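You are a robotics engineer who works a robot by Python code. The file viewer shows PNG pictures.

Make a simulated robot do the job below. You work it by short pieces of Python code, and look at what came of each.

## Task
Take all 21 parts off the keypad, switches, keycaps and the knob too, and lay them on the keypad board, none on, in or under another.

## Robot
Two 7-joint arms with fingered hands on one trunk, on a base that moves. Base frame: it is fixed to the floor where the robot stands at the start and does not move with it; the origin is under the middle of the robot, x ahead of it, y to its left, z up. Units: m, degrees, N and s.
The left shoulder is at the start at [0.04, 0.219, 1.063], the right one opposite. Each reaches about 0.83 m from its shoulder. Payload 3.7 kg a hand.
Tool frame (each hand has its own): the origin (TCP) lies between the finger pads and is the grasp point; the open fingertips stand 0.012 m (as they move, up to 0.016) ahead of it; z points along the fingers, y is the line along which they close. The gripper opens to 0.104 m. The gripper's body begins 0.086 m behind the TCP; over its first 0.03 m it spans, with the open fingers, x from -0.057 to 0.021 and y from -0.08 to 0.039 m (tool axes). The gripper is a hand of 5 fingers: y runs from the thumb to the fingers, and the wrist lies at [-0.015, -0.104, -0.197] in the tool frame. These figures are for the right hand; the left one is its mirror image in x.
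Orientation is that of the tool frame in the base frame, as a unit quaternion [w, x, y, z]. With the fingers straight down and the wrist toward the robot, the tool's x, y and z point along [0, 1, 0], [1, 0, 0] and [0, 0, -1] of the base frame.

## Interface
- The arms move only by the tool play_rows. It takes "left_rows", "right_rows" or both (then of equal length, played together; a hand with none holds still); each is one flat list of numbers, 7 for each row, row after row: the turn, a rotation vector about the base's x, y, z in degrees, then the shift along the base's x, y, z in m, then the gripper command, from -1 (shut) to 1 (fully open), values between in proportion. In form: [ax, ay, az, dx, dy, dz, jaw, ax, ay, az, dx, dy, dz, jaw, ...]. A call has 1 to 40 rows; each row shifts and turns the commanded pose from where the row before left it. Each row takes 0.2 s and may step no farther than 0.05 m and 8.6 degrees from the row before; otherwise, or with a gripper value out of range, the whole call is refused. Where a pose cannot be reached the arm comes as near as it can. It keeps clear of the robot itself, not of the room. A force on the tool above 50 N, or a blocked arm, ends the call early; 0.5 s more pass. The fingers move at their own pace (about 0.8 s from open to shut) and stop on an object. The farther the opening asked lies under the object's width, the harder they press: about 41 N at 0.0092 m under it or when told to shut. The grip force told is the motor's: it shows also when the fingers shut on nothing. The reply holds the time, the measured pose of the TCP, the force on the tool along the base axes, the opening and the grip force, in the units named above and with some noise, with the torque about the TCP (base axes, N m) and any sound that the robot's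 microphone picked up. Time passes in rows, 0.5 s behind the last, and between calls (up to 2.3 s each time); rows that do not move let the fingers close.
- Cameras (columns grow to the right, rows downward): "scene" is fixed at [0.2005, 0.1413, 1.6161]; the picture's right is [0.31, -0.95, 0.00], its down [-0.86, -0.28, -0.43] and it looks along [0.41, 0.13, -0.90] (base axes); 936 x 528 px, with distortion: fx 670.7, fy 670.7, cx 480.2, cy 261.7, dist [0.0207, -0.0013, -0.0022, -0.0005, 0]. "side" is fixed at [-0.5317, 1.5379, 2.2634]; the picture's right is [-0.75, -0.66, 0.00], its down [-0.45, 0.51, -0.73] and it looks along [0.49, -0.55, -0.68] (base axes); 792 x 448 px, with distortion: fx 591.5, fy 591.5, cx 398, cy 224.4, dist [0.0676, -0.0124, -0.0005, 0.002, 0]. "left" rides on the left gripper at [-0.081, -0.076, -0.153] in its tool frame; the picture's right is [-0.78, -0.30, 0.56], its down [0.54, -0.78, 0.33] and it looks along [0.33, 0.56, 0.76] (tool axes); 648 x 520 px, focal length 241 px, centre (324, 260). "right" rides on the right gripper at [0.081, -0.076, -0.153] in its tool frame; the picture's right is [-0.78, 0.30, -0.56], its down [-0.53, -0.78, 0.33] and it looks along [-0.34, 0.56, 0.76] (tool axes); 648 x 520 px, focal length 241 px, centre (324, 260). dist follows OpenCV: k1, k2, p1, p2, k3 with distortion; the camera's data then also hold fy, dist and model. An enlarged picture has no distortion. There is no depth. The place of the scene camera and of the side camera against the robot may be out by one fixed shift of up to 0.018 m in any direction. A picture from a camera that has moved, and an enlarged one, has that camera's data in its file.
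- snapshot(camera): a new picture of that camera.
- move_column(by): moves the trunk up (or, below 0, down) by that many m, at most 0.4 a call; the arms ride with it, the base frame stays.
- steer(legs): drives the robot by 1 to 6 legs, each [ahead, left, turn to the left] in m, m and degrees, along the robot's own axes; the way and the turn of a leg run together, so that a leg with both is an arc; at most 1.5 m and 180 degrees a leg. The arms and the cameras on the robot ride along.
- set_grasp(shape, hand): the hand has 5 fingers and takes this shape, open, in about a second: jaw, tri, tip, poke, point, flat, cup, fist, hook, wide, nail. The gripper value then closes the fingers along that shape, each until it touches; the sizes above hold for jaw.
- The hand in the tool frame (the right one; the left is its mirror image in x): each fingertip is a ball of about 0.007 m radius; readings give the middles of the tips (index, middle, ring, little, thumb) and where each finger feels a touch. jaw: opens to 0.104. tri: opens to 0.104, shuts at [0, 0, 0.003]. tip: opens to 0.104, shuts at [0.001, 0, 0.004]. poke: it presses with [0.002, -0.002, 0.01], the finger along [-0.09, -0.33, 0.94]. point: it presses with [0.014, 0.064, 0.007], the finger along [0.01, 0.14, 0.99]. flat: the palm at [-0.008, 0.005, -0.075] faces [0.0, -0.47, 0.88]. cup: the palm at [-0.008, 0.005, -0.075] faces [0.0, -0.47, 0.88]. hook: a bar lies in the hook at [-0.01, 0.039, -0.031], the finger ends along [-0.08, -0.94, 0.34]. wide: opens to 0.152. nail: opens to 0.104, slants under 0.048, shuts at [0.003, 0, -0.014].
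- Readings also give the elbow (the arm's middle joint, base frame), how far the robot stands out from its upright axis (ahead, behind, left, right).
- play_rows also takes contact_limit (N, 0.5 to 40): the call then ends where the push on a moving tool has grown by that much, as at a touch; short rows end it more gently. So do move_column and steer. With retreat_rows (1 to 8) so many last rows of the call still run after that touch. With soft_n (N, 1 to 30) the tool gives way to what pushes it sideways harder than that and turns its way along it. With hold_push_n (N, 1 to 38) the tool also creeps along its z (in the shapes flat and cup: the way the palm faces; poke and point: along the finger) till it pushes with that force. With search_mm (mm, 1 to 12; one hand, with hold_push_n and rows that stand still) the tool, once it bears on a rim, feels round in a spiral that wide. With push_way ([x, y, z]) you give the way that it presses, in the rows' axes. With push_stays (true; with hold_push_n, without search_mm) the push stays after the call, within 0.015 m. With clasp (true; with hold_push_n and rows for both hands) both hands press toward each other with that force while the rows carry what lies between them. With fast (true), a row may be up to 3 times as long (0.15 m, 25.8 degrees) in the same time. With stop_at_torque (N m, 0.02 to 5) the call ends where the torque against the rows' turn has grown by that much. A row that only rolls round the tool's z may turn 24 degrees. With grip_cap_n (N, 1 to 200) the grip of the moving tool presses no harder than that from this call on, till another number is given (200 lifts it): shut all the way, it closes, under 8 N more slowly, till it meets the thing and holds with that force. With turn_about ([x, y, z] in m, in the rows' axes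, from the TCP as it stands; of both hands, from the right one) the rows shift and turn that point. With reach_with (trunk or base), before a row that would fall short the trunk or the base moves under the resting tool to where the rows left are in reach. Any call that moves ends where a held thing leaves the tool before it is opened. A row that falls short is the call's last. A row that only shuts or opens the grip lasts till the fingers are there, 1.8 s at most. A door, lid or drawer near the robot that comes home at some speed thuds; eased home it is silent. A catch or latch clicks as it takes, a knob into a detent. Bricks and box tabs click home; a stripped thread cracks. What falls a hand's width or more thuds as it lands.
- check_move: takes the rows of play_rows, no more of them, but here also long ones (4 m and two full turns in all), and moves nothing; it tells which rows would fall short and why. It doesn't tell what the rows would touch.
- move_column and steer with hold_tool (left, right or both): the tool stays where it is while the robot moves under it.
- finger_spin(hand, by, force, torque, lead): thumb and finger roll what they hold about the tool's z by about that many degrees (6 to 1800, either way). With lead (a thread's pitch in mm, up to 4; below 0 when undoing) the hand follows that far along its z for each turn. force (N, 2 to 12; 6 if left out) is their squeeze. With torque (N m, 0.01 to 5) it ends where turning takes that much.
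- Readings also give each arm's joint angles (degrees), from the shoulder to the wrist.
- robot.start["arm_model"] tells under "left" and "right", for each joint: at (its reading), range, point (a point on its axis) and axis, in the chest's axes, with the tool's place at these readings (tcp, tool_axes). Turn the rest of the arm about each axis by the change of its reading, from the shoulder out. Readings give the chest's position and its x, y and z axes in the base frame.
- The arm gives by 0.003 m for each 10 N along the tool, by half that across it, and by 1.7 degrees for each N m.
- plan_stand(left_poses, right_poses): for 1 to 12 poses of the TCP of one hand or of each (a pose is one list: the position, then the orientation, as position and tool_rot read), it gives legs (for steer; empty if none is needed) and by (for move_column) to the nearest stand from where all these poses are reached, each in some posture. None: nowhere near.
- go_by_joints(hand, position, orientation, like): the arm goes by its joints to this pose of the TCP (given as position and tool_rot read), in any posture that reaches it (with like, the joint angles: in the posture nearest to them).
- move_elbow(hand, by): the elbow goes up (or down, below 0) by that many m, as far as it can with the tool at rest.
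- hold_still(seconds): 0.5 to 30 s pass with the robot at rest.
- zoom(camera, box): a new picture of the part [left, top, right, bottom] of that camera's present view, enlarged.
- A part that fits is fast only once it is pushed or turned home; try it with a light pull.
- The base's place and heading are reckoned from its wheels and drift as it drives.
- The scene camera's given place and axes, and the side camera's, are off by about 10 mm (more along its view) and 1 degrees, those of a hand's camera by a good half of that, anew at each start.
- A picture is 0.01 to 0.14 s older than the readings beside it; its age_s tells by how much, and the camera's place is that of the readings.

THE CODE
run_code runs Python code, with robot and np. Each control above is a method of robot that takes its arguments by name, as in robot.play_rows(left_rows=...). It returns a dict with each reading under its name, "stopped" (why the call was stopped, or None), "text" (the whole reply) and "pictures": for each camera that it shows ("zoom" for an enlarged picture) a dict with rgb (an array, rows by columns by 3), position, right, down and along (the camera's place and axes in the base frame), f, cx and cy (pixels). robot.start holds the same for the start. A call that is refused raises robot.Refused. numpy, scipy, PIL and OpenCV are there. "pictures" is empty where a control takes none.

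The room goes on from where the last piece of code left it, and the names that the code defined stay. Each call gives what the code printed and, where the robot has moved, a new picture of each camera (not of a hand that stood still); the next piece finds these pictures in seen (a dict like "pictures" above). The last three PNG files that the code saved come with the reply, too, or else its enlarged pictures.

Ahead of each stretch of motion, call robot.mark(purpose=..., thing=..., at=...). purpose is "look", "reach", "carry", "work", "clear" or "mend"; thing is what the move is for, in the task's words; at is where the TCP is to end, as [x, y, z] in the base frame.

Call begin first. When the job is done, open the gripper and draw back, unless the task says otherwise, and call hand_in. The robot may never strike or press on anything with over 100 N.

Request:
begin()

```text
The code runs in /workdir/runs/start0.
t: 0.0
left_position: [0.2699, 0.3998, 1.0431]
left_tool_rot: [0.001, 0.707, 0.707, 0.0]
left_force: [0.5, 0.1, 0.0]
left_moment: [0.01, 0.02, 0.0]
left_grip_width: 0.1037
left_finger_force: 0.0
left_shape: jaw
left_fingertips: [[-0.0063, 0.0582, 0.0032], [0.0114, 0.0592, 0.0043], [0.0278, 0.0602, 0.0006], [0.0423, 0.0577, -0.0189], [0.0002, -0.0591, 0.0029]]
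left_joint angles: [66.7, 121.5, -33.2, 130.7, 111.4, -73.2, 20.7]
left_elbow: [-0.0987, 0.4958, 1.1419]
right_position: [0.4222, 0.0561, 1.0554]
right_tool_rot: [0.0, 0.707, 0.707, 0.0]
right_force: [0.5, 0.0, 0.0]
right_moment: [0.0, -0.02, 0.0]
right_grip_width: 0.1038
right_finger_force: 0.1
right_shape: jaw
right_fingertips: [[0.0057, 0.0578, 0.0024], [-0.0113, 0.0598, 0.0043], [-0.0282, 0.0591, 0.0001], [-0.0437, 0.0572, -0.0194], [-0.0001, -0.0585, 0.0024]]
right_joint angles: [113.9, 8.8, -78.6, 99.7, -101.3, 101.2, -91.4]
right_elbow: [0.3313, -0.2454, 1.1955]
trunk travel left (down, up): [-0.3, 0.171]
robot x, y, heading: [-0.0, 0.0012, 0.2]
stands out: [0.498, 0.399, 0.572, 0.301]
chest position: [0.0008, 0.0018, 1.0624]
chest axes: [[1.0, 0.0, -0.0001], [0.0, 1.0, -0.002], [0.0001, 0.002, 1.0]]
at 0 s; pictures: scene, right, left, side
```

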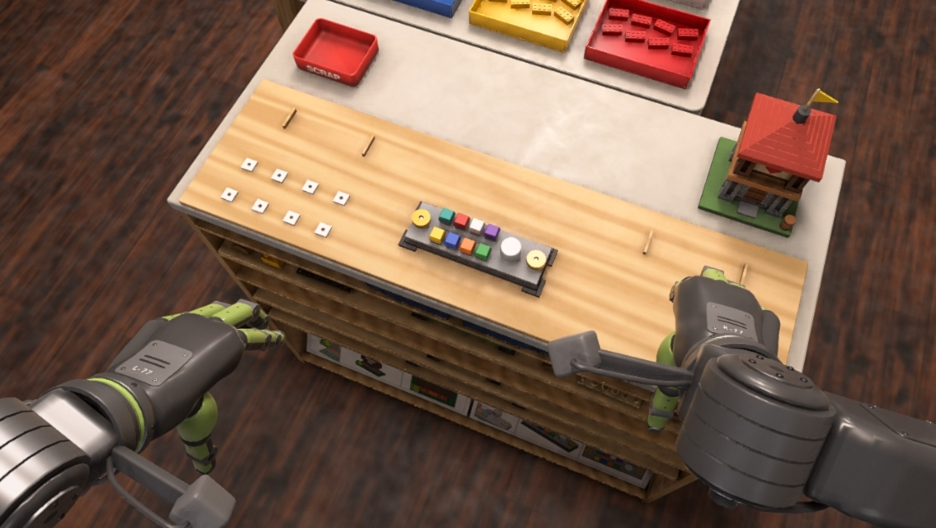

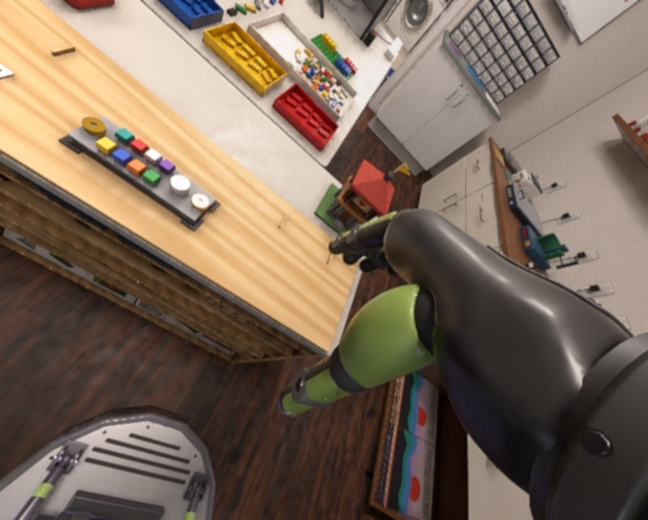

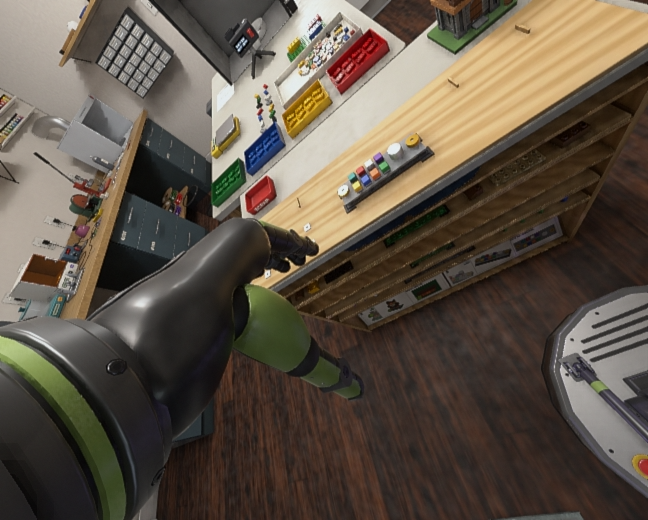

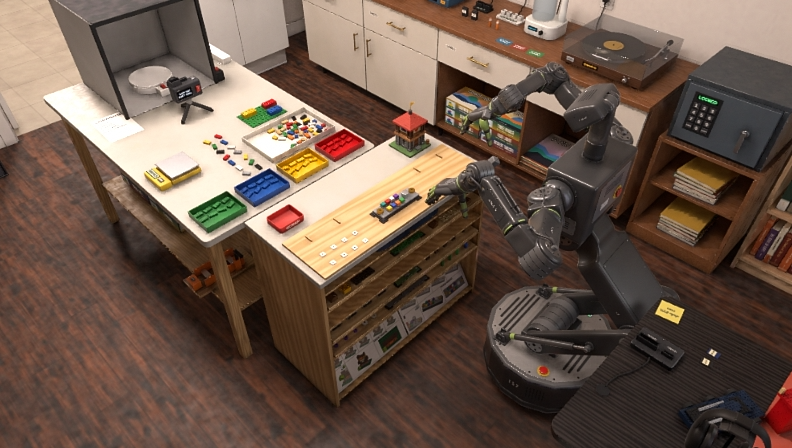

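```python
from PIL import Image
import cv2, json
print(robot.start.keys())
print(json.dumps(robot.start['arm_model'])[:3000])
for k,v in robot.start['pictures'].items():
    print(k,{a:(b if a!='rgb' else b.shape) for a,b in v.items()})
z1=robot.zoom(camera='scene',box=[390,185,570,305])
print(z1['text'])
z2=robot.zoom(camera='scene',box=[200,90,400,250])
z3=robot.zoom(camera='side',box=[360,175,432,235])
```

```text
dict_keys(['stopped', 'text', 't', 'left_position', 'left_tool_rot', 'left_force', 'left_moment', 'left_grip_width', 'left_finger_force', 'left_shape', 'left_fingertips', 'left_joint angles', 'left_elbow', 'right_position', 'right_tool_rot', 'right_force', 'right_moment', 'right_grip_width', 'right_finger_force', 'right_shape', 'right_fingertips', 'right_joint angles', 'right_elbow', 'trunk travel left (down, up)', 'robot x, y, heading', 'stands out', 'chest position', 'chest axes', 'pictures', 'arm_model'])
{"left": {"at": [66.69, 121.51, -33.18, 130.66, 111.43, -73.22, 20.68], "range": [[-66.0, 170.0], [-23.0, 147.0], [-147.0, 147.0], [2.0, 144.0], [-164.0, 164.0], [-115.0, 115.0], [-172.0, 172.0]], "point": [[0.0399, 0.1485, 0.0009], [0.0399, 0.217, 0.001], [-0.0058, 0.2981, 0.0209], [-0.0971, 0.493, 0.0789], [-0.0112, 0.4779, 0.1185], [0.1658, 0.4104, 0.1797], [0.1989, 0.4105, 0.1358]], "axis": [[0.0, -1.0, -0.002], [0.3957, -0.0018, 0.9184], [0.48, -0.8521, -0.2085], [0.4387, 0.439, -0.7841], [-0.8891, 0.3391, -0.3076], [-0.282, -0.9349, -0.2153], [-0.6019, -0.0024, 0.7986]], "slides": [false, false, false, false, false, false, false], "tcp": [0.2703, 0.396, -0.0176], "tool_axes": [[0.0, 1.0, 0.003], [1.0, 0.0, 0.0001], [0.0001, 0.003, -1.0]]}, "right": {"at": [113.95, 8.82, -78.6, 99.75, -101.35, 101.16, -91.41], "range": [[-66.0, 170.0], [-23.0, 147.0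], [-147.0, 147.0], [2.0, 144.0], [-164.0, 164.0], [-115.0, 115.0], [-172.0, 172.0]], "point": [[0.0399, -0.1527, 0.0003], [0.0399, -0.2213, 0.0002], [0.1259, -0.2359, 0.0383], [0.3275, -0.2508, 0.1322], [0.3365, -0.1587, 0.157], [0.3172, 0.0365, 0.1913], [0.3503, 0.0366, 0.1474]], "axis": [[0.0, -1.0, -0.002], [0.406, 0.0018, -0.9139], [0.9031, -0.1541, 0.4009], [-0.4257, -0.1971, 0.8832], [-0.0967, 0.9803, 0.1722], [-0.7984, 0.0269, -0.6016], [0.6018, 0.0023, -0.7986]], "slides": [false, false, false, false, false, false, false], "tcp": [0.4217, 0.0521, -0.0059], "tool_axes": [[0.0005, 1.0, 0.0032], [1.0, -0.0005, 0.0], [0.0, 0.0032, -1.0]]}}
scene {'position': array([0.2005, 0.1413, 1.6161]), 'right': array([ 0.313 , -0.9498,  0.    ]), 'down': array([-0.8575, -0.2825, -0.43  ]), 'along': array([ 0.4084,  0.1346, -0.9028]), 'f': 670.7, 'cx': 480.2, 'cy': 261.7, 'fy': 670.7, 'dist': array([ 0.0207, -0.0013, -0.0022, -0.0005,  0.    ]), 'model': 'radial', 'age_s': 0.033, 'rgb': (528, 936, 3)}
right {'position': array([0.3467, 0.1372, 1.2068]), 'right': array([ 0.2961, -0.7754,  0.5578]), 'down': array([-0.7767, -0.5353, -0.3319]), 'along': array([ 0.5559, -0.335 , -0.7607]), 'f': 240.9, 'cx': 324.0, 'cy': 260.0, 'age_s': 0.037, 'rgb': (520, 648, 3)}
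left {'position': array([0.1938, 0.3195, 1.1947]), 'right': array([-0.2954, -0.7768, -0.5562]), 'down': array([-0.7774,  0.5338, -0.3327]), 'along': array([ 0.5553,  0.3341, -0.7616]), 'f': 240.9, 'cx': 324.0, 'cy': 260.0, 'age_s': 0.023, 'rgb': (520, 648, 3)}
side {'position': array([-0.5317,  1.5379,  2.2634]), 'right': array([-0.7488, -0.6627,  0.    ]), 'down': array([-0.4515,  0.5101, -0.7321]), 'along': array([ 0.4852, -0.5482, -0.6812]), 'f': 591.5, 'cx': 398.0, 'cy': 224.4, 'fy': 591.5, 'dist': array([ 0.0676, -0.0124, -0.0005,  0.002 ,  0.    ]), 'model': 'radial', 'age_s': 0.023, 'rgb': (448, 792, 3)}
4.38 times; it has an f, cx and cy of its own
at 0 s; pictures: 002_zoom.png, 003_zoom.png, 004_zoom.png
```

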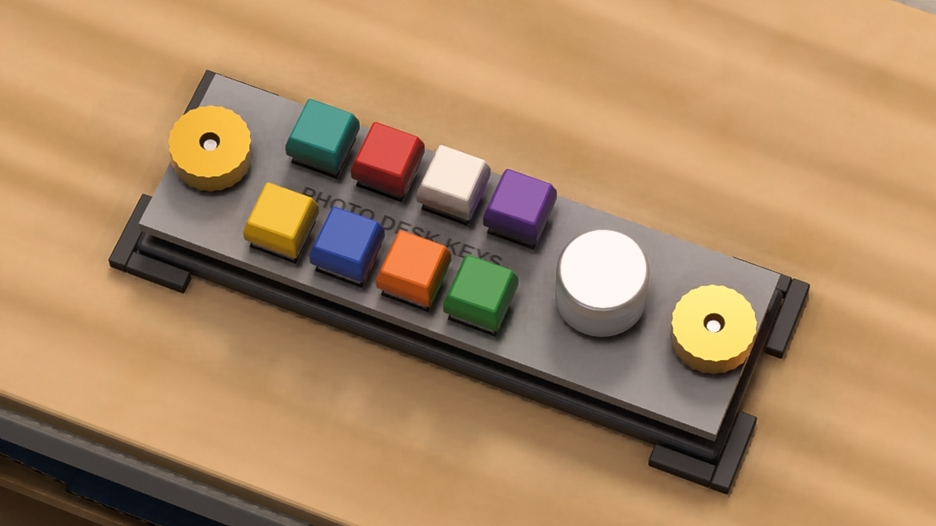

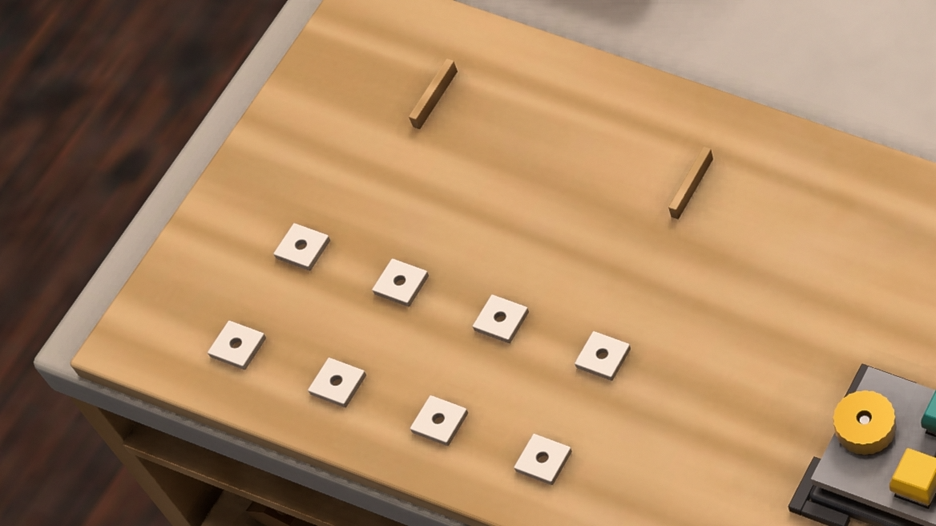

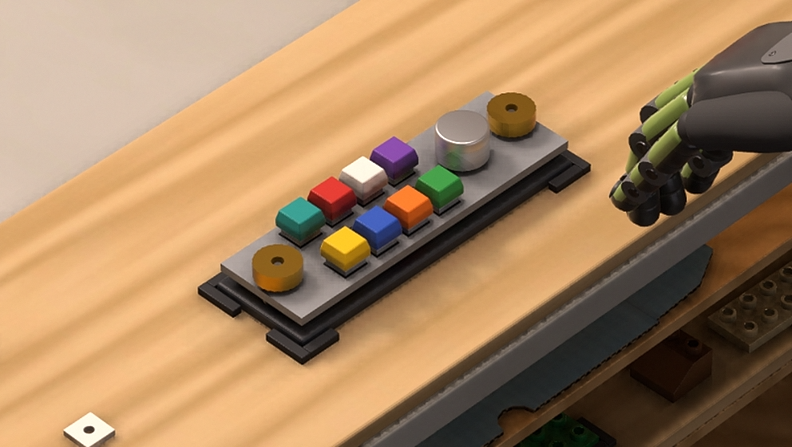

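```python
z4=robot.zoom(camera='scene',box=[600,195,820,320])
z5=robot.zoom(camera='right',box=[40,90,240,250])
z6=robot.zoom(camera='left',box=[325,115,450,220])
```

```text
at 0 s; pictures: 005_zoom.png, 006_zoom.png, 007_zoom.png
```

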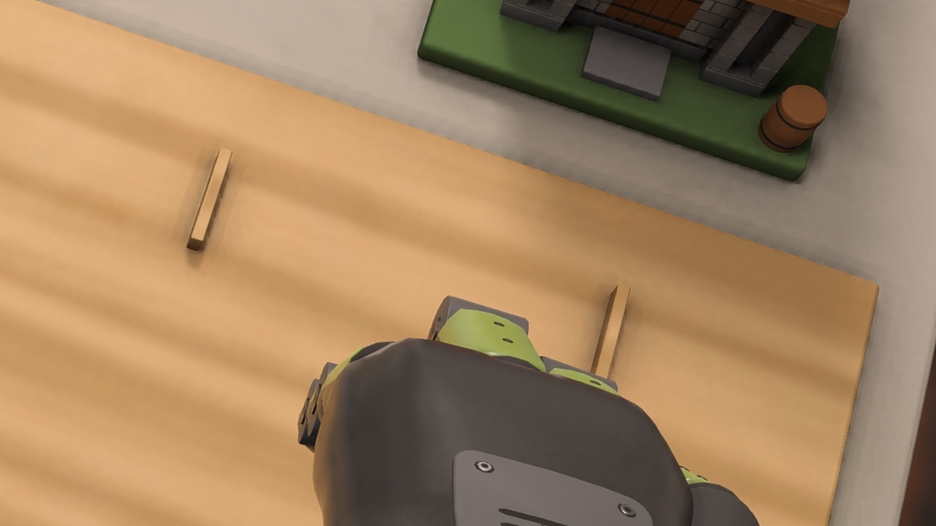

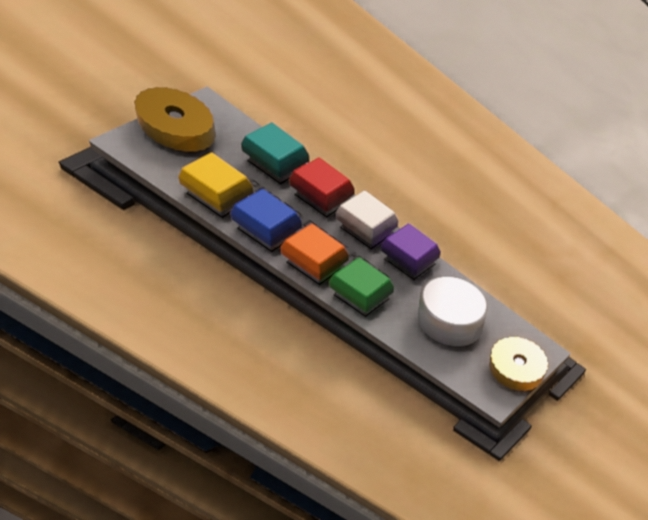

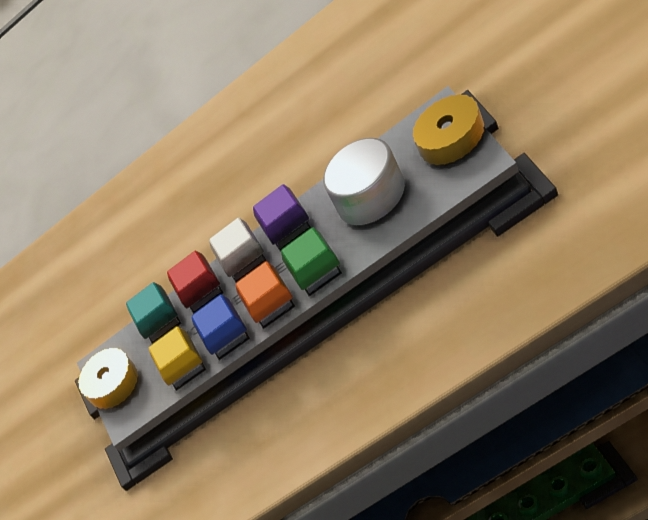

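```python
import numpy as np
from scipy.optimize import least_squares
from scipy.spatial.transform import Rotation as Rot
np.set_printoptions(precision=4,suppress=True,linewidth=160)
def cam(z):
    return z['pictures']['zoom'] if 'pictures' in z else z
def ray(c,u,v):
    fy=c.get('fy',c['f'])
    x=(u-c['cx'])/c['f']; y=(v-c['cy'])/fy
    if c.get('dist') is not None:
        p=cv2.undistortPoints(np.array([[[u,v]]],float),np.array([[c['f'],0,c['cx']],[0,fy,c['cy']],[0,0,1]]),np.array(c['dist']))
        x,y=p[0,0]
    d=np.array(c['right'])*x+np.array(c['down'])*y+np.array(c['along'])
    return np.array(c['position']),d/np.linalg.norm(d)
def proj(c,P):
    P=np.asarray(P,float)-c['position']
    x=P@c['right'];y=P@c['down'];z=P@c['along']
    x=x/z;y=y/z
    if c.get('dist') is not None:
        k1,k2,p1,p2,k3=c['dist'];r2=x*x+y*y
        g=1+k1*r2+k2*r2*r2+k3*r2**3
        x,y=x*g+2*p1*x*y+p2*(r2+2*x*x),y*g+p1*(r2+2*y*y)+2*p2*x*y
    return np.stack([c['f']*x+c['cx'],c.get('fy',c['f'])*y+c['cy']],-1)
def onz(c,u,v,z):
    o,d=ray(c,u,v); return o+d*(z-o[2])/d[2]
def tri(obs):
    A=np.zeros((3,3));b=np.zeros(3)
    for c,(u,v) in obs:
        o,d=ray(c,u,v);M=np.eye(3)-np.outer(d,d);A+=M;b+=M@o
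    P=np.linalg.solve(A,b)
    return P,[np.linalg.norm(np.cross(P-ray(c,*uv)[0],ray(c,*uv)[1])) for c,uv in obs]
C={'scene':cam(z1),'side':cam(z3),'right':cam(z5),'left':cam(z6)}
for k,c in C.items(): print(k,{a:(b if a!='rgb' else b.shape) for a,b in c.items()})
F={
'nutL':{'scene':(210,141),'side':(277.5,260.5),'right':(175,112),'left':(103.5,373)},
'nutR':{'scene':(714,323),'side':(511.5,107),'right':(519.5,358),'left':(445,122)},
'knob':{'scene':(603,269),'side':(461.5,127),'right':(454,300),'left':(357,167)},
'teal':{'scene':(320,123),'side':(299,211),'right':(274,142),'left':(147,303)},
'red':{'scene':(387,148),'side':(331,191),'right':(322,177),'left':(188,271)},
'white':{'scene':(452,172),'side':(362,171),'right':(367,210),'left':(231,239)},
'purple':{'scene':(519,194),'side':(393,151),'right':(411,242),'left':(275,205)},
'yellow':{'scene':(279,208),'side':(345,242),'right':(214,173),'left':(170,347)},
'blue':{'scene':(346,232),'side':(376,221),'right':(266,209),'left':(213,315)},
'orange':{'scene':(412,256),'side':(408,201),'right':(314,244),'left':(258,283)},
'green':{'scene':(480,281),'side':(439,180),'right':(362,277),'left':(305,250)},
'pNL':{'scene':(139,226),'side':(302,316),'right':(90,141),'left':(113,445)},
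'pNR':{'scene':(717,434),'side':(568,143),'right':(499,422),'left':(516,163)},
'pFR':{'scene':(781,276),'side':(487,92),'right':(570,355),'left':(449,88)},
'pFL':{'scene':(215,74),'side':(221,265),'right':(206,87),'left':(78,362)},
}
for n,o in F.items():
    P,e=tri([(C[k],uv) for k,uv in o.items()])
    P2,e2=tri([(C[k],o[k]) for k in('left','right')])
    print(n,P,np.round(e,4),P2,np.round(e2,4))
```

```text
scene {'position': array([0.2005, 0.1413, 1.6161]), 'right': array([ 0.313 , -0.9498,  0.    ]), 'down': array([-0.8575, -0.2825, -0.43  ]), 'along': array([ 0.4084,  0.1346, -0.9028]), 'f': 2939.5, 'cx': 468.6, 'cy': 335.8, 'age_s': 0.033, 'rgb': (526, 936, 3)}
side {'position': array([-0.5317,  1.5379,  2.2634]), 'right': array([-0.7488, -0.6627,  0.    ]), 'down': array([-0.4515,  0.5101, -0.7321]), 'along': array([ 0.4852, -0.5482, -0.6812]), 'f': 4409.6, 'cx': 410.8, 'cy': 367.7, 'age_s': 0.023, 'rgb': (447, 792, 3)}
right {'position': array([0.3467, 0.1372, 1.2068]), 'right': array([ 0.2961, -0.7754,  0.5578]), 'down': array([-0.7767, -0.5353, -0.3319]), 'along': array([ 0.5559, -0.335 , -0.7607]), 'f': 780.5, 'cx': 920.2, 'cy': 551.6, 'age_s': 0.037, 'rgb': (520, 648, 3)}
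left {'position': array([0.1938, 0.3195, 1.1947]), 'right': array([-0.2954, -0.7768, -0.5562]), 'down': array([-0.7774,  0.5338, -0.3327]), 'along': array([ 0.5553,  0.3341, -0.7616]), 'f': 1192.9, 'cx': 9.5, 'cy': 718.1, 'age_s': 0.023, 'rgb': (520, 648, 3)}
nutL [0.5897 0.3706 0.829 ] [0.0167 0.0012 0.0071 0.0111] [0.5932 0.3824 0.8216] [0.0009 0.0009]
nutR [0.5822 0.2068 0.8267] [0.0162 0.0043 0.0075 0.0126] [0.5885 0.2169 0.8169] [0.0007 0.0007]
knob [0.584  0.2427 0.8356] [0.0163 0.0034 0.0075 0.012 ] [0.5892 0.2531 0.827 ] [0.0002 0.0002]
teal [0.6044 0.3396 0.8318] [0.0164 0.0018 0.0074 0.011 ] [0.6076 0.3507 0.8248] [0.0009 0.0009]
red [0.6033 0.3177 0.8315] [0.0166 0.002  0.0073 0.0113] [0.6073 0.3289 0.8241] [0.0004 0.0004]
white [0.6022 0.2963 0.8313] [0.0165 0.0024 0.0073 0.0113] [0.6065 0.3072 0.8236] [0.0002 0.0002]
purple [0.6014 0.2746 0.8311] [0.0164 0.0028 0.0074 0.0115] [0.6058 0.2852 0.8234] [0.0001 0.0001]
yellow [0.5725 0.3413 0.8326] [0.0163 0.0014 0.0074 0.0103] [0.5744 0.3518 0.8272] [0.0007 0.0007]
blue [0.5717 0.3196 0.8322] [0.0163 0.0018 0.0073 0.0106] [0.5744 0.3302 0.8262] [0.0004 0.0004]
orange [0.5703 0.2982 0.832 ] [0.0163 0.0023 0.0073 0.0108] [0.5732 0.3086 0.8257] [0.0001 0.0001]
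green [0.5694 0.2763 0.8316] [0.0162 0.0028 0.0073 0.0113] [0.5732 0.2868 0.8242] [0. 0.]
pNL [0.5609 0.3836 0.8186] [0.0163 0.0008 0.0066 0.0108] [0.5639 0.3953 0.8115] [0.0005 0.0005]
pNR [0.5532 0.1967 0.8135] [0.0163 0.0042 0.0079 0.012 ] [0.5565 0.2066 0.8069] [0.0013 0.0013]
pFR [0.6111 0.1928 0.8121] [0.0162 0.0047 0.0074 0.013 ] [0.6183 0.2026 0.8016] [0.0013 0.0013]
pFL [0.6187 0.3809 0.8165] [0.0168 0.001  0.0075 0.0105] [0.6216 0.3922 0.8104] [0.001 0.001]
at 0 s; pictures: none, as the robot has not moved
```

```python
def Rq(q): return Rot.from_quat([q[1],q[2],q[3],q[0]])
def tipsW(r,h):
    R=Rq(r[h+'_tool_rot']); return np.array(r[h+'_position'])+R.apply(np.array(r[h+'_fingertips']))
S=robot.start
def overlay(c,pts,name,rad=None,labels=None):
    im=np.ascontiguousarray(c['rgb']).copy()
    for i,P in enumerate(pts):
        uv=proj(c,P); d=(np.array(P)-c['position'])@c['along']
        p=(int(round(uv[0]*16)),int(round(uv[1]*16)))
        cv2.circle(im,p,24,(255,0,0),-1,cv2.LINE_AA,4)
        if rad: cv2.circle(im,p,int(16*rad*c['f']/d),(255,0,255),1,cv2.LINE_AA,4)
        if labels: cv2.putText(im,str(labels[i]),(int(uv[0])+4,int(uv[1])-4),0,0.4,(0,255,255),1)
    Image.fromarray(im).save(name)
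a=cam(robot.zoom(camera='left',box=[240,210,400,420]))
overlay(a,tipsW(S,'left'),'a.png',0.007)
b=cam(robot.zoom(camera='scene',box=[120,280,320,490]))
overlay(b,tipsW(S,'left'),'b.png',0.007)
c=cam(robot.zoom(camera='side',box=[410,160,500,230]))
overlay(c,tipsW(S,'left'),'c.png',0.007)
```

```text
at 0 s; pictures: a.png, b.png, c.png
```

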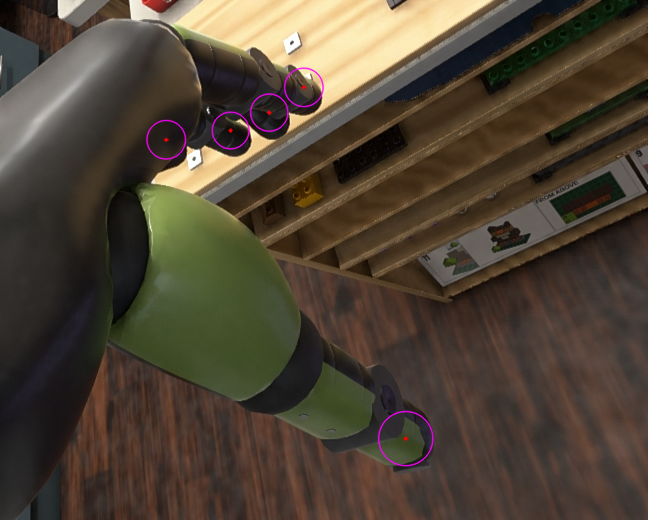

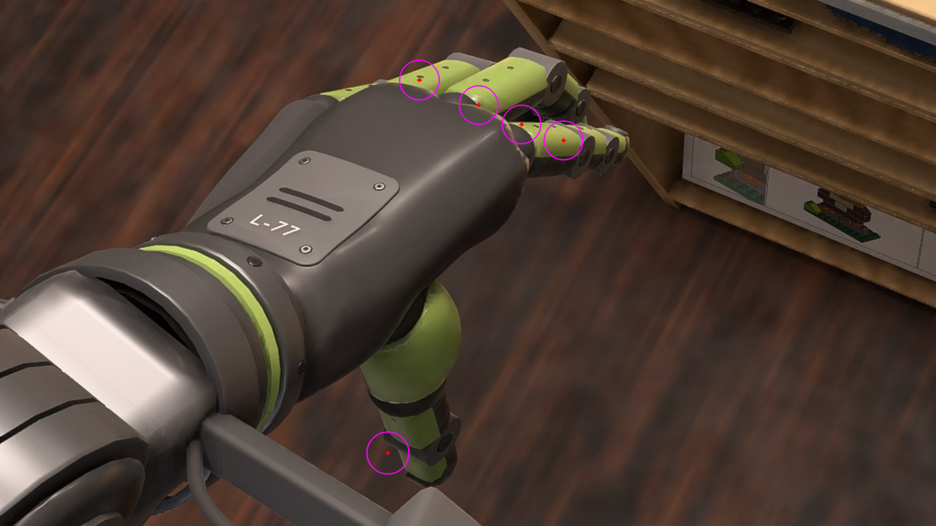

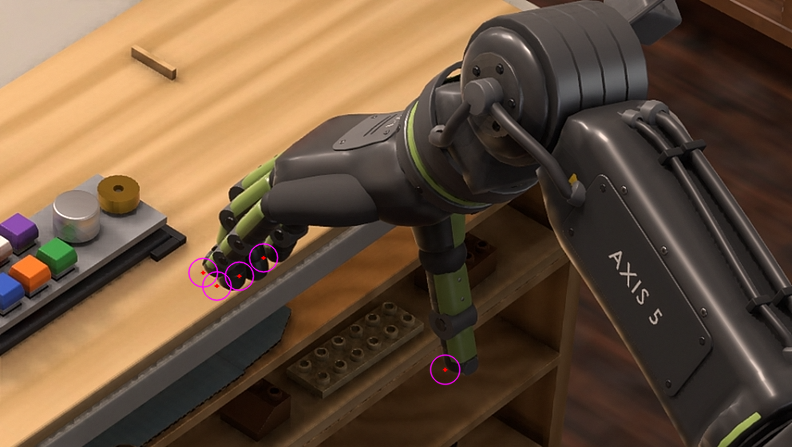

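```python
Z={}
Z['sc_kl']=cam(robot.zoom(camera='scene',box=[390,190,546,278]))
Z['sc_kr']=cam(robot.zoom(camera='scene',box=[430,212,586,300]))
Z['sc_h']=cam(robot.zoom(camera='scene',box=[208,153,364,241]))
Z['si_k']=cam(robot.zoom(camera='side',box=[330,165,462,240]))
Z['si_h']=cam(robot.zoom(camera='side',box=[275,205,407,280]))
Z['si_r']=cam(robot.zoom(camera='side',box=[385,130,517,205]))
Z['l_k']=cam(robot.zoom(camera='left',box=[330,125,438,212]))
Z['l_h']=cam(robot.zoom(camera='left',box=[250,190,358,277]))
Z['l_r']=cam(robot.zoom(camera='left',box=[435,10,543,97]))
Z['r_kl']=cam(robot.zoom(camera='right',box=[55,105,163,192]))
Z['r_kr']=cam(robot.zoom(camera='right',box=[120,145,228,232]))
Z['r_h']=cam(robot.zoom(camera='right',box=[0,20,108,107]))
Z['r_r']=cam(robot.zoom(camera='right',box=[255,195,363,282]))
for k in ['sc_kl','si_k','si_h']: Image.fromarray(Z[k]['rgb']).save(k+'.png')
```

```text
at 0 s; pictures: sc_kl.png, si_k.png, si_h.png
```

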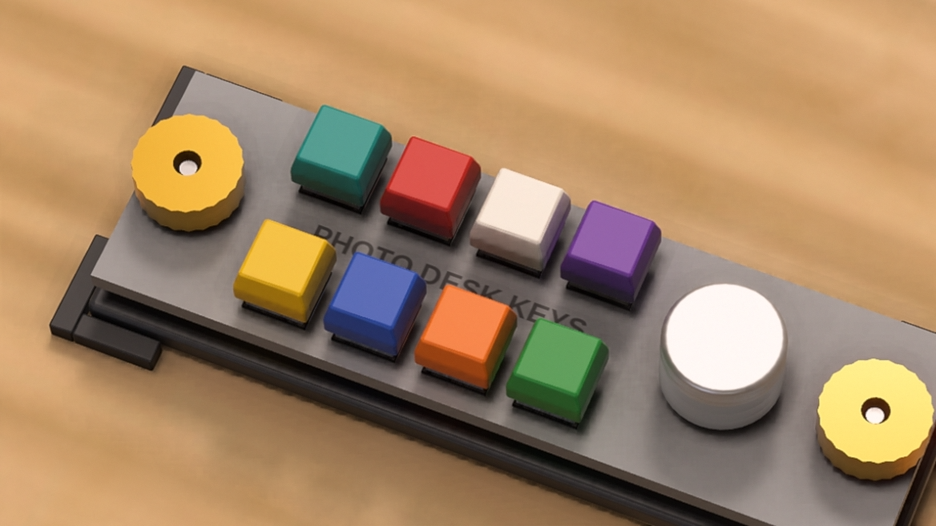

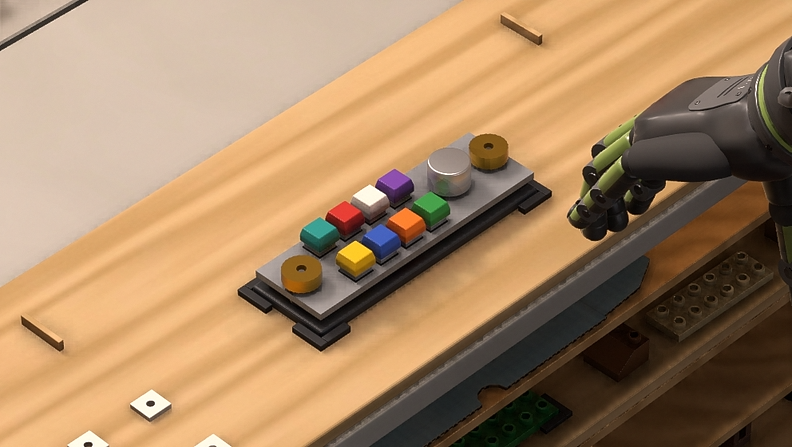

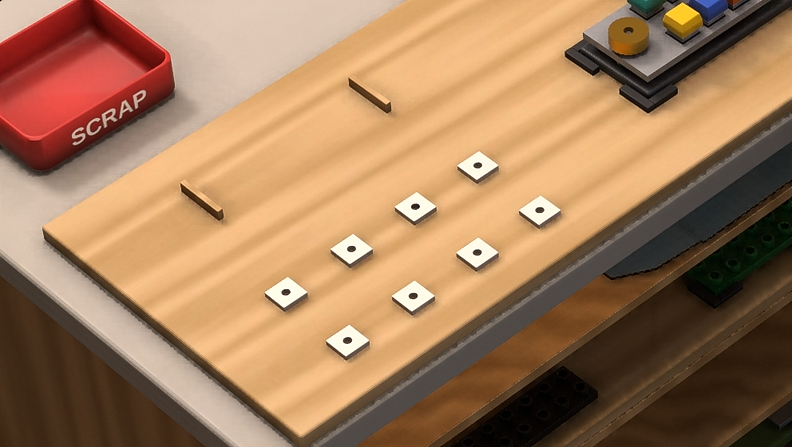

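```python
def mont(keys,name,src=None):
    src=src or Z
    ims=[src[k]['rgb'] for k in keys]
    h=max(i.shape[0] for i in ims)
    Image.fromarray(np.hstack([np.pad(i,((0,h-i.shape[0]),(0,0),(0,0))) for i in ims])).save(name)
mont(['l_h','l_r'],'a.png'); mont(['r_h','r_r'],'b.png'); mont(['sc_h'],'c.png')
```

```text
at 0 s; pictures: a.png, b.png, c.png
```

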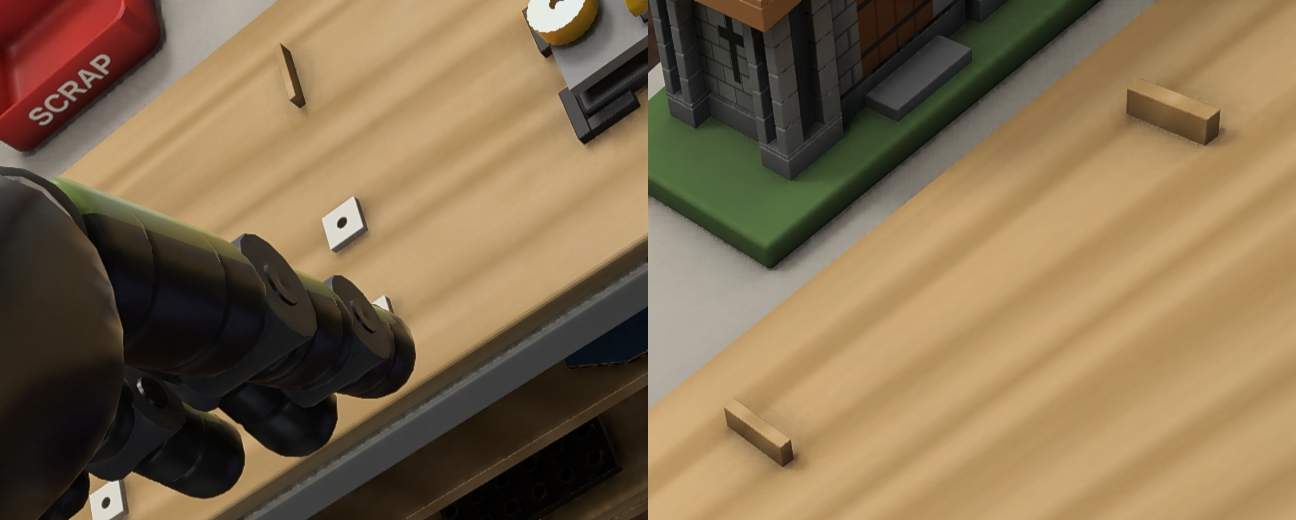

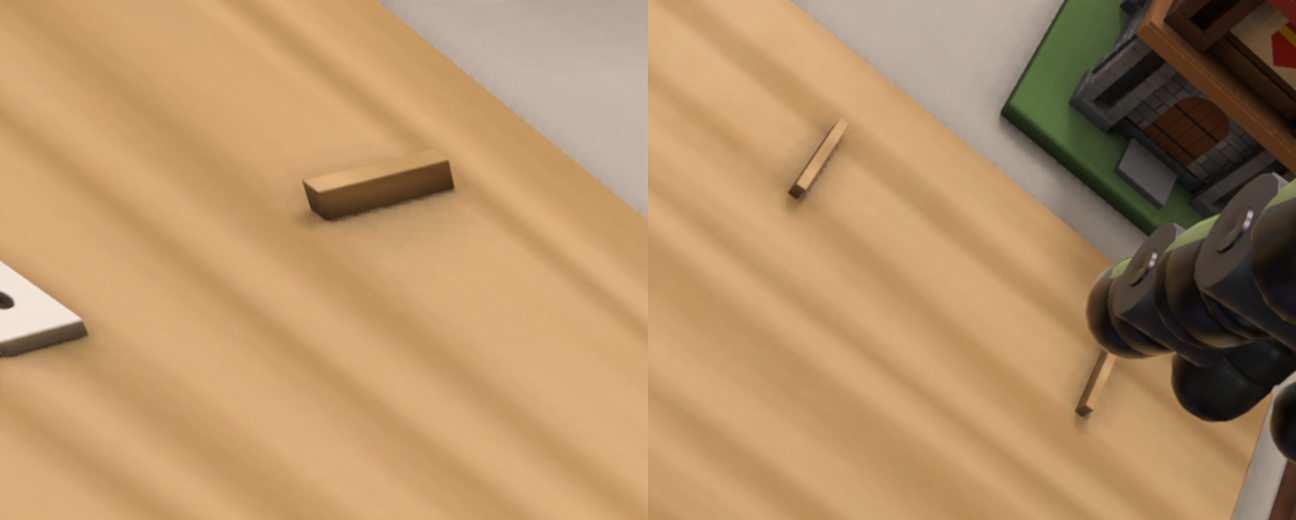

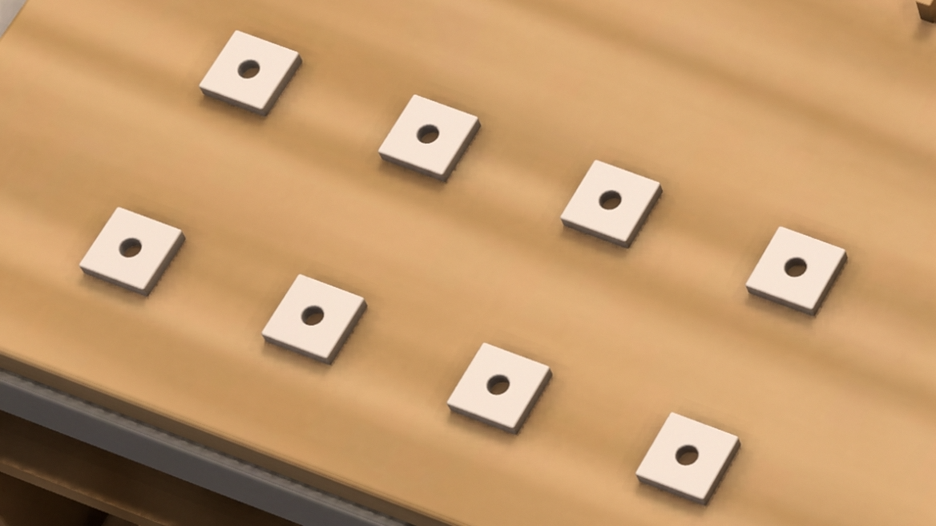

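```python
LOG=[]
cur={h:{'p':np.array(S[h+'_position']),'R':Rq(S[h+'_tool_rot']),'g':1.0} for h in('left','right')}
R0=Rot.from_matrix(np.array([[0,1,0],[1,0,0],[0,0,-1]]).T)
def yawR(deg,tilt=0): return Rot.from_euler('z',deg,degrees=True)*Rot.from_euler('y',tilt,degrees=True)*R0
def gw(w,mx=0.104): return float(np.clip(2*w/mx-1,-1,1))
def show(r,h='left',full=False):
    if full: print(r['text']); return
    rv=(Rq(r[h+'_tool_rot'])*R0.inv()).as_rotvec(degrees=True)
    print('t',r['t'],'stop',r['stopped'],'p',r[h+'_position'],'rv',np.round(rv,1),'F',r[h+'_force'],'M',r[h+'_moment'],'w',r[h+'_grip_width'],'ff',r[h+'_finger_force'],{k:v for k,v in r.items() if 'touch' in k or 'sound' in k or 'hear' in k})
robot.mark(purpose='reach',thing='yellow keycap',at=[0.574,0.352,0.825])
r=robot.set_grasp(shape='tip',hand='left')
print(r['text'])
```

```text
t: 0.9
left_position: [0.2702, 0.3999, 1.0431]
left_tool_rot: [0.001, 0.707, 0.707, 0.0]
left_force: [0.8, -0.1, 0.0]
left_moment: [-0.01, 0.01, 0.01]
left_grip_width: 0.1036
left_finger_force: 0.0
left_shape: tip
left_fingertips: [[0.0006, 0.0577, 0.0028], [0.0086, -0.0042, -0.0423], [0.026, -0.0086, -0.0499], [0.0359, -0.0092, -0.0559], [0.0002, -0.0591, 0.0029]]
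left_joint angles: [66.7, 121.5, -33.2, 130.6, 111.4, -73.2, 20.7]
left_elbow: [-0.0987, 0.4958, 1.1419]
right_position: [0.4221, 0.056, 1.0551]
right_tool_rot: [0.001, 0.707, 0.707, -0.001]
right_force: [0.6, 0.0, -1.0]
right_moment: [-0.02, 0.01, -0.03]
right_grip_width: 0.1038
right_finger_force: 0.0
right_shape: jaw
right_fingertips: [[0.0057, 0.0578, 0.0024], [-0.0113, 0.0598, 0.0043], [-0.0282, 0.0591, 0.0001], [-0.0437, 0.0572, -0.0194], [-0.0001, -0.0585, 0.0024]]
right_joint angles: [113.9, 8.8, -78.6, 99.8, -101.4, 101.2, -91.4]
right_elbow: [0.3313, -0.2454, 1.1955]
trunk travel left (down, up): [-0.3, 0.171]
robot x, y, heading: [-0.0, 0.0012, 0.2]
stands out: [0.498, 0.399, 0.572, 0.301]
chest position: [0.0007, 0.0018, 1.0624]
chest axes: [[1.0, 0.0, 0.0], [0.0, 1.0, -0.002], [0.0, 0.002, 1.0]]
at 1 s; pictures: scene, side
```

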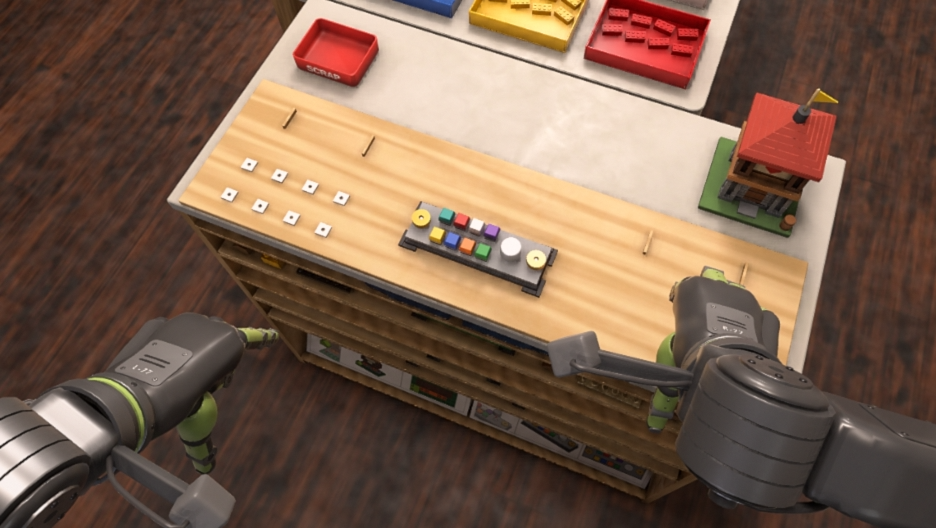

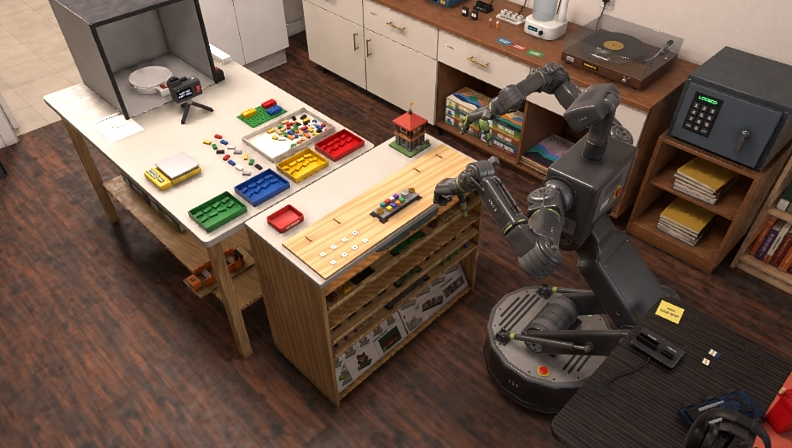

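```python
RD={}
RD['t1']=r
Z['l_f1']=cam(robot.zoom(camera='left',box=[250,210,400,420]))
Z['sc_f1']=cam(robot.zoom(camera='scene',box=[120,310,400,480]))
Z['si_f1']=cam(robot.zoom(camera='side',box=[410,160,500,230]))
overlay(Z['l_f1'],tipsW(r,'left')[[0,4]],'a.png',0.007)
overlay(Z['sc_f1'],tipsW(r,'left')[[0,4]],'b.png',0.007)
overlay(Z['si_f1'],tipsW(r,'left')[[0,4]],'c.png',0.007)
def rows_from(h,poses):
    p=cur[h]['p'].copy();R=cur[h]['R'];out=[]
    for (q,Q,g) in poses:
        out+=list((Q*R.inv()).as_rotvec(degrees=True))+list(np.array(q)-p)+[float(g)]
        p=np.array(q);R=Q
    return [float(x) for x in out]
def line(h,p,R=None,g=None,step=0.04,rstep=7,n=None,start=None,ease=True):
    p0,Ra,g0=start if start else (cur[h]['p'],cur[h]['R'],cur[h]['g'])
    p=np.array(p,float);R=Ra if R is None else R;g=g0 if g is None else g
    rv=(R*Ra.inv()).as_rotvec()
    if n is None: n=max(1,int(np.ceil(np.linalg.norm(p-p0)/step)),int(np.ceil(np.degrees(np.linalg.norm(rv))/rstep)))
    s=np.arange(1,n+1)/n
    if ease and n>=4: s=0.7*s+0.3*(3*s*s-2*s**3)
    return [(p0+(p-p0)*t,Rot.from_rotvec(rv*t)*Ra,g0+(g-g0)*t) for t in s]
def play(h,poses,**kw):
    rows=rows_from(h,poses)
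    r=robot.play_rows(**{h+'_rows':rows},**kw)
    if r['stopped'] or any(k in kw for k in('hold_push_n','soft_n')):
        cur[h]={'p':np.array(r[h+'_position']),'R':Rq(r[h+'_tool_rot']),'g':poses[-1][2]}
    else:
        cur[h]={'p':np.array(poses[-1][0]),'R':poses[-1][1],'g':poses[-1][2]}
    LOG.append(r); show(r,h)
    return r
ps=line('left',[0.574,0.352,0.83],yawR(-2.2),gw(0.026))
print(robot.check_move(left_rows=rows_from('left',ps))['text'])
for tgt in ([0.60,0.70,0.81],[0.70,0.60,0.81],[0.58,0.10,0.81],[0.68,0.0,0.81],[0.69,0.3,0.81]):
    ps2=ps+line('left',tgt,start=ps[-1],step=0.1)
    print(tgt,robot.check_move(left_rows=rows_from('left',ps2))['text'])
```

```text
every row is in reach
left fingertips at the last pose, as now bent (base frame): [[0.632, 0.349, 0.827], [0.571, 0.36, 0.872], [0.567, 0.376, 0.88], [0.567, 0.387, 0.886], [0.515, 0.353, 0.828]]
[0.6, 0.7, 0.81] left hand would fall short: row 13, 14 (row 13: joint 4 at its end (1 is at the shoulder); short by 0.01 m and 0.0 degrees; no clear posture reaches the last pose from here; it does with the base 0.2 m ahead and 0.0 to the left; with reach_with the robot looks for a place from which the rows are in reach)
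left fingertips at the last pose, as now bent (base frame): [[0.658, 0.697, 0.807], [0.597, 0.708, 0.852], [0.593, 0.724, 0.86], [0.593, 0.735, 0.866], [0.541, 0.701, 0.808]]
[0.7, 0.6, 0.81] left hand would fall short: row 13 (row 13: the arm is stretched; short by 0.086 m and 0.0 degrees; no clear posture reaches the last pose from here; it does with the base 0.2 m ahead and 0.0 to the left; with reach_with the robot looks for a place from which the rows are in reach)
left fingertips at the last pose, as now bent (base frame): [[0.758, 0.597, 0.807], [0.697, 0.608, 0.852], [0.693, 0.624, 0.86], [0.693, 0.636, 0.866], [0.641, 0.602, 0.808]]
[0.58, 0.1, 0.81] every row is in reach
left fingertips at the last pose, as now bent (base frame): [[0.638, 0.097, 0.807], [0.577, 0.108, 0.852], [0.573, 0.124, 0.86], [0.573, 0.135, 0.866], [0.521, 0.101, 0.808]]
[0.68, 0.0, 0.81] every row is in reach
left fingertips at the last pose, as now bent (base frame): [[0.738, -0.003, 0.807], [0.677, 0.008, 0.852], [0.673, 0.024, 0.86], [0.673, 0.035, 0.866], [0.621, 0.001, 0.808]]
[0.69, 0.3, 0.81] every row is in reach
left fingertips at the last pose, as now bent (base frame): [[0.748, 0.297, 0.807], [0.687, 0.308, 0.852], [0.683, 0.324, 0.86], [0.683, 0.335, 0.866], [0.631, 0.301, 0.808]]
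at 1 s; pictures: scene, side, a.png, b.png, c.png
```

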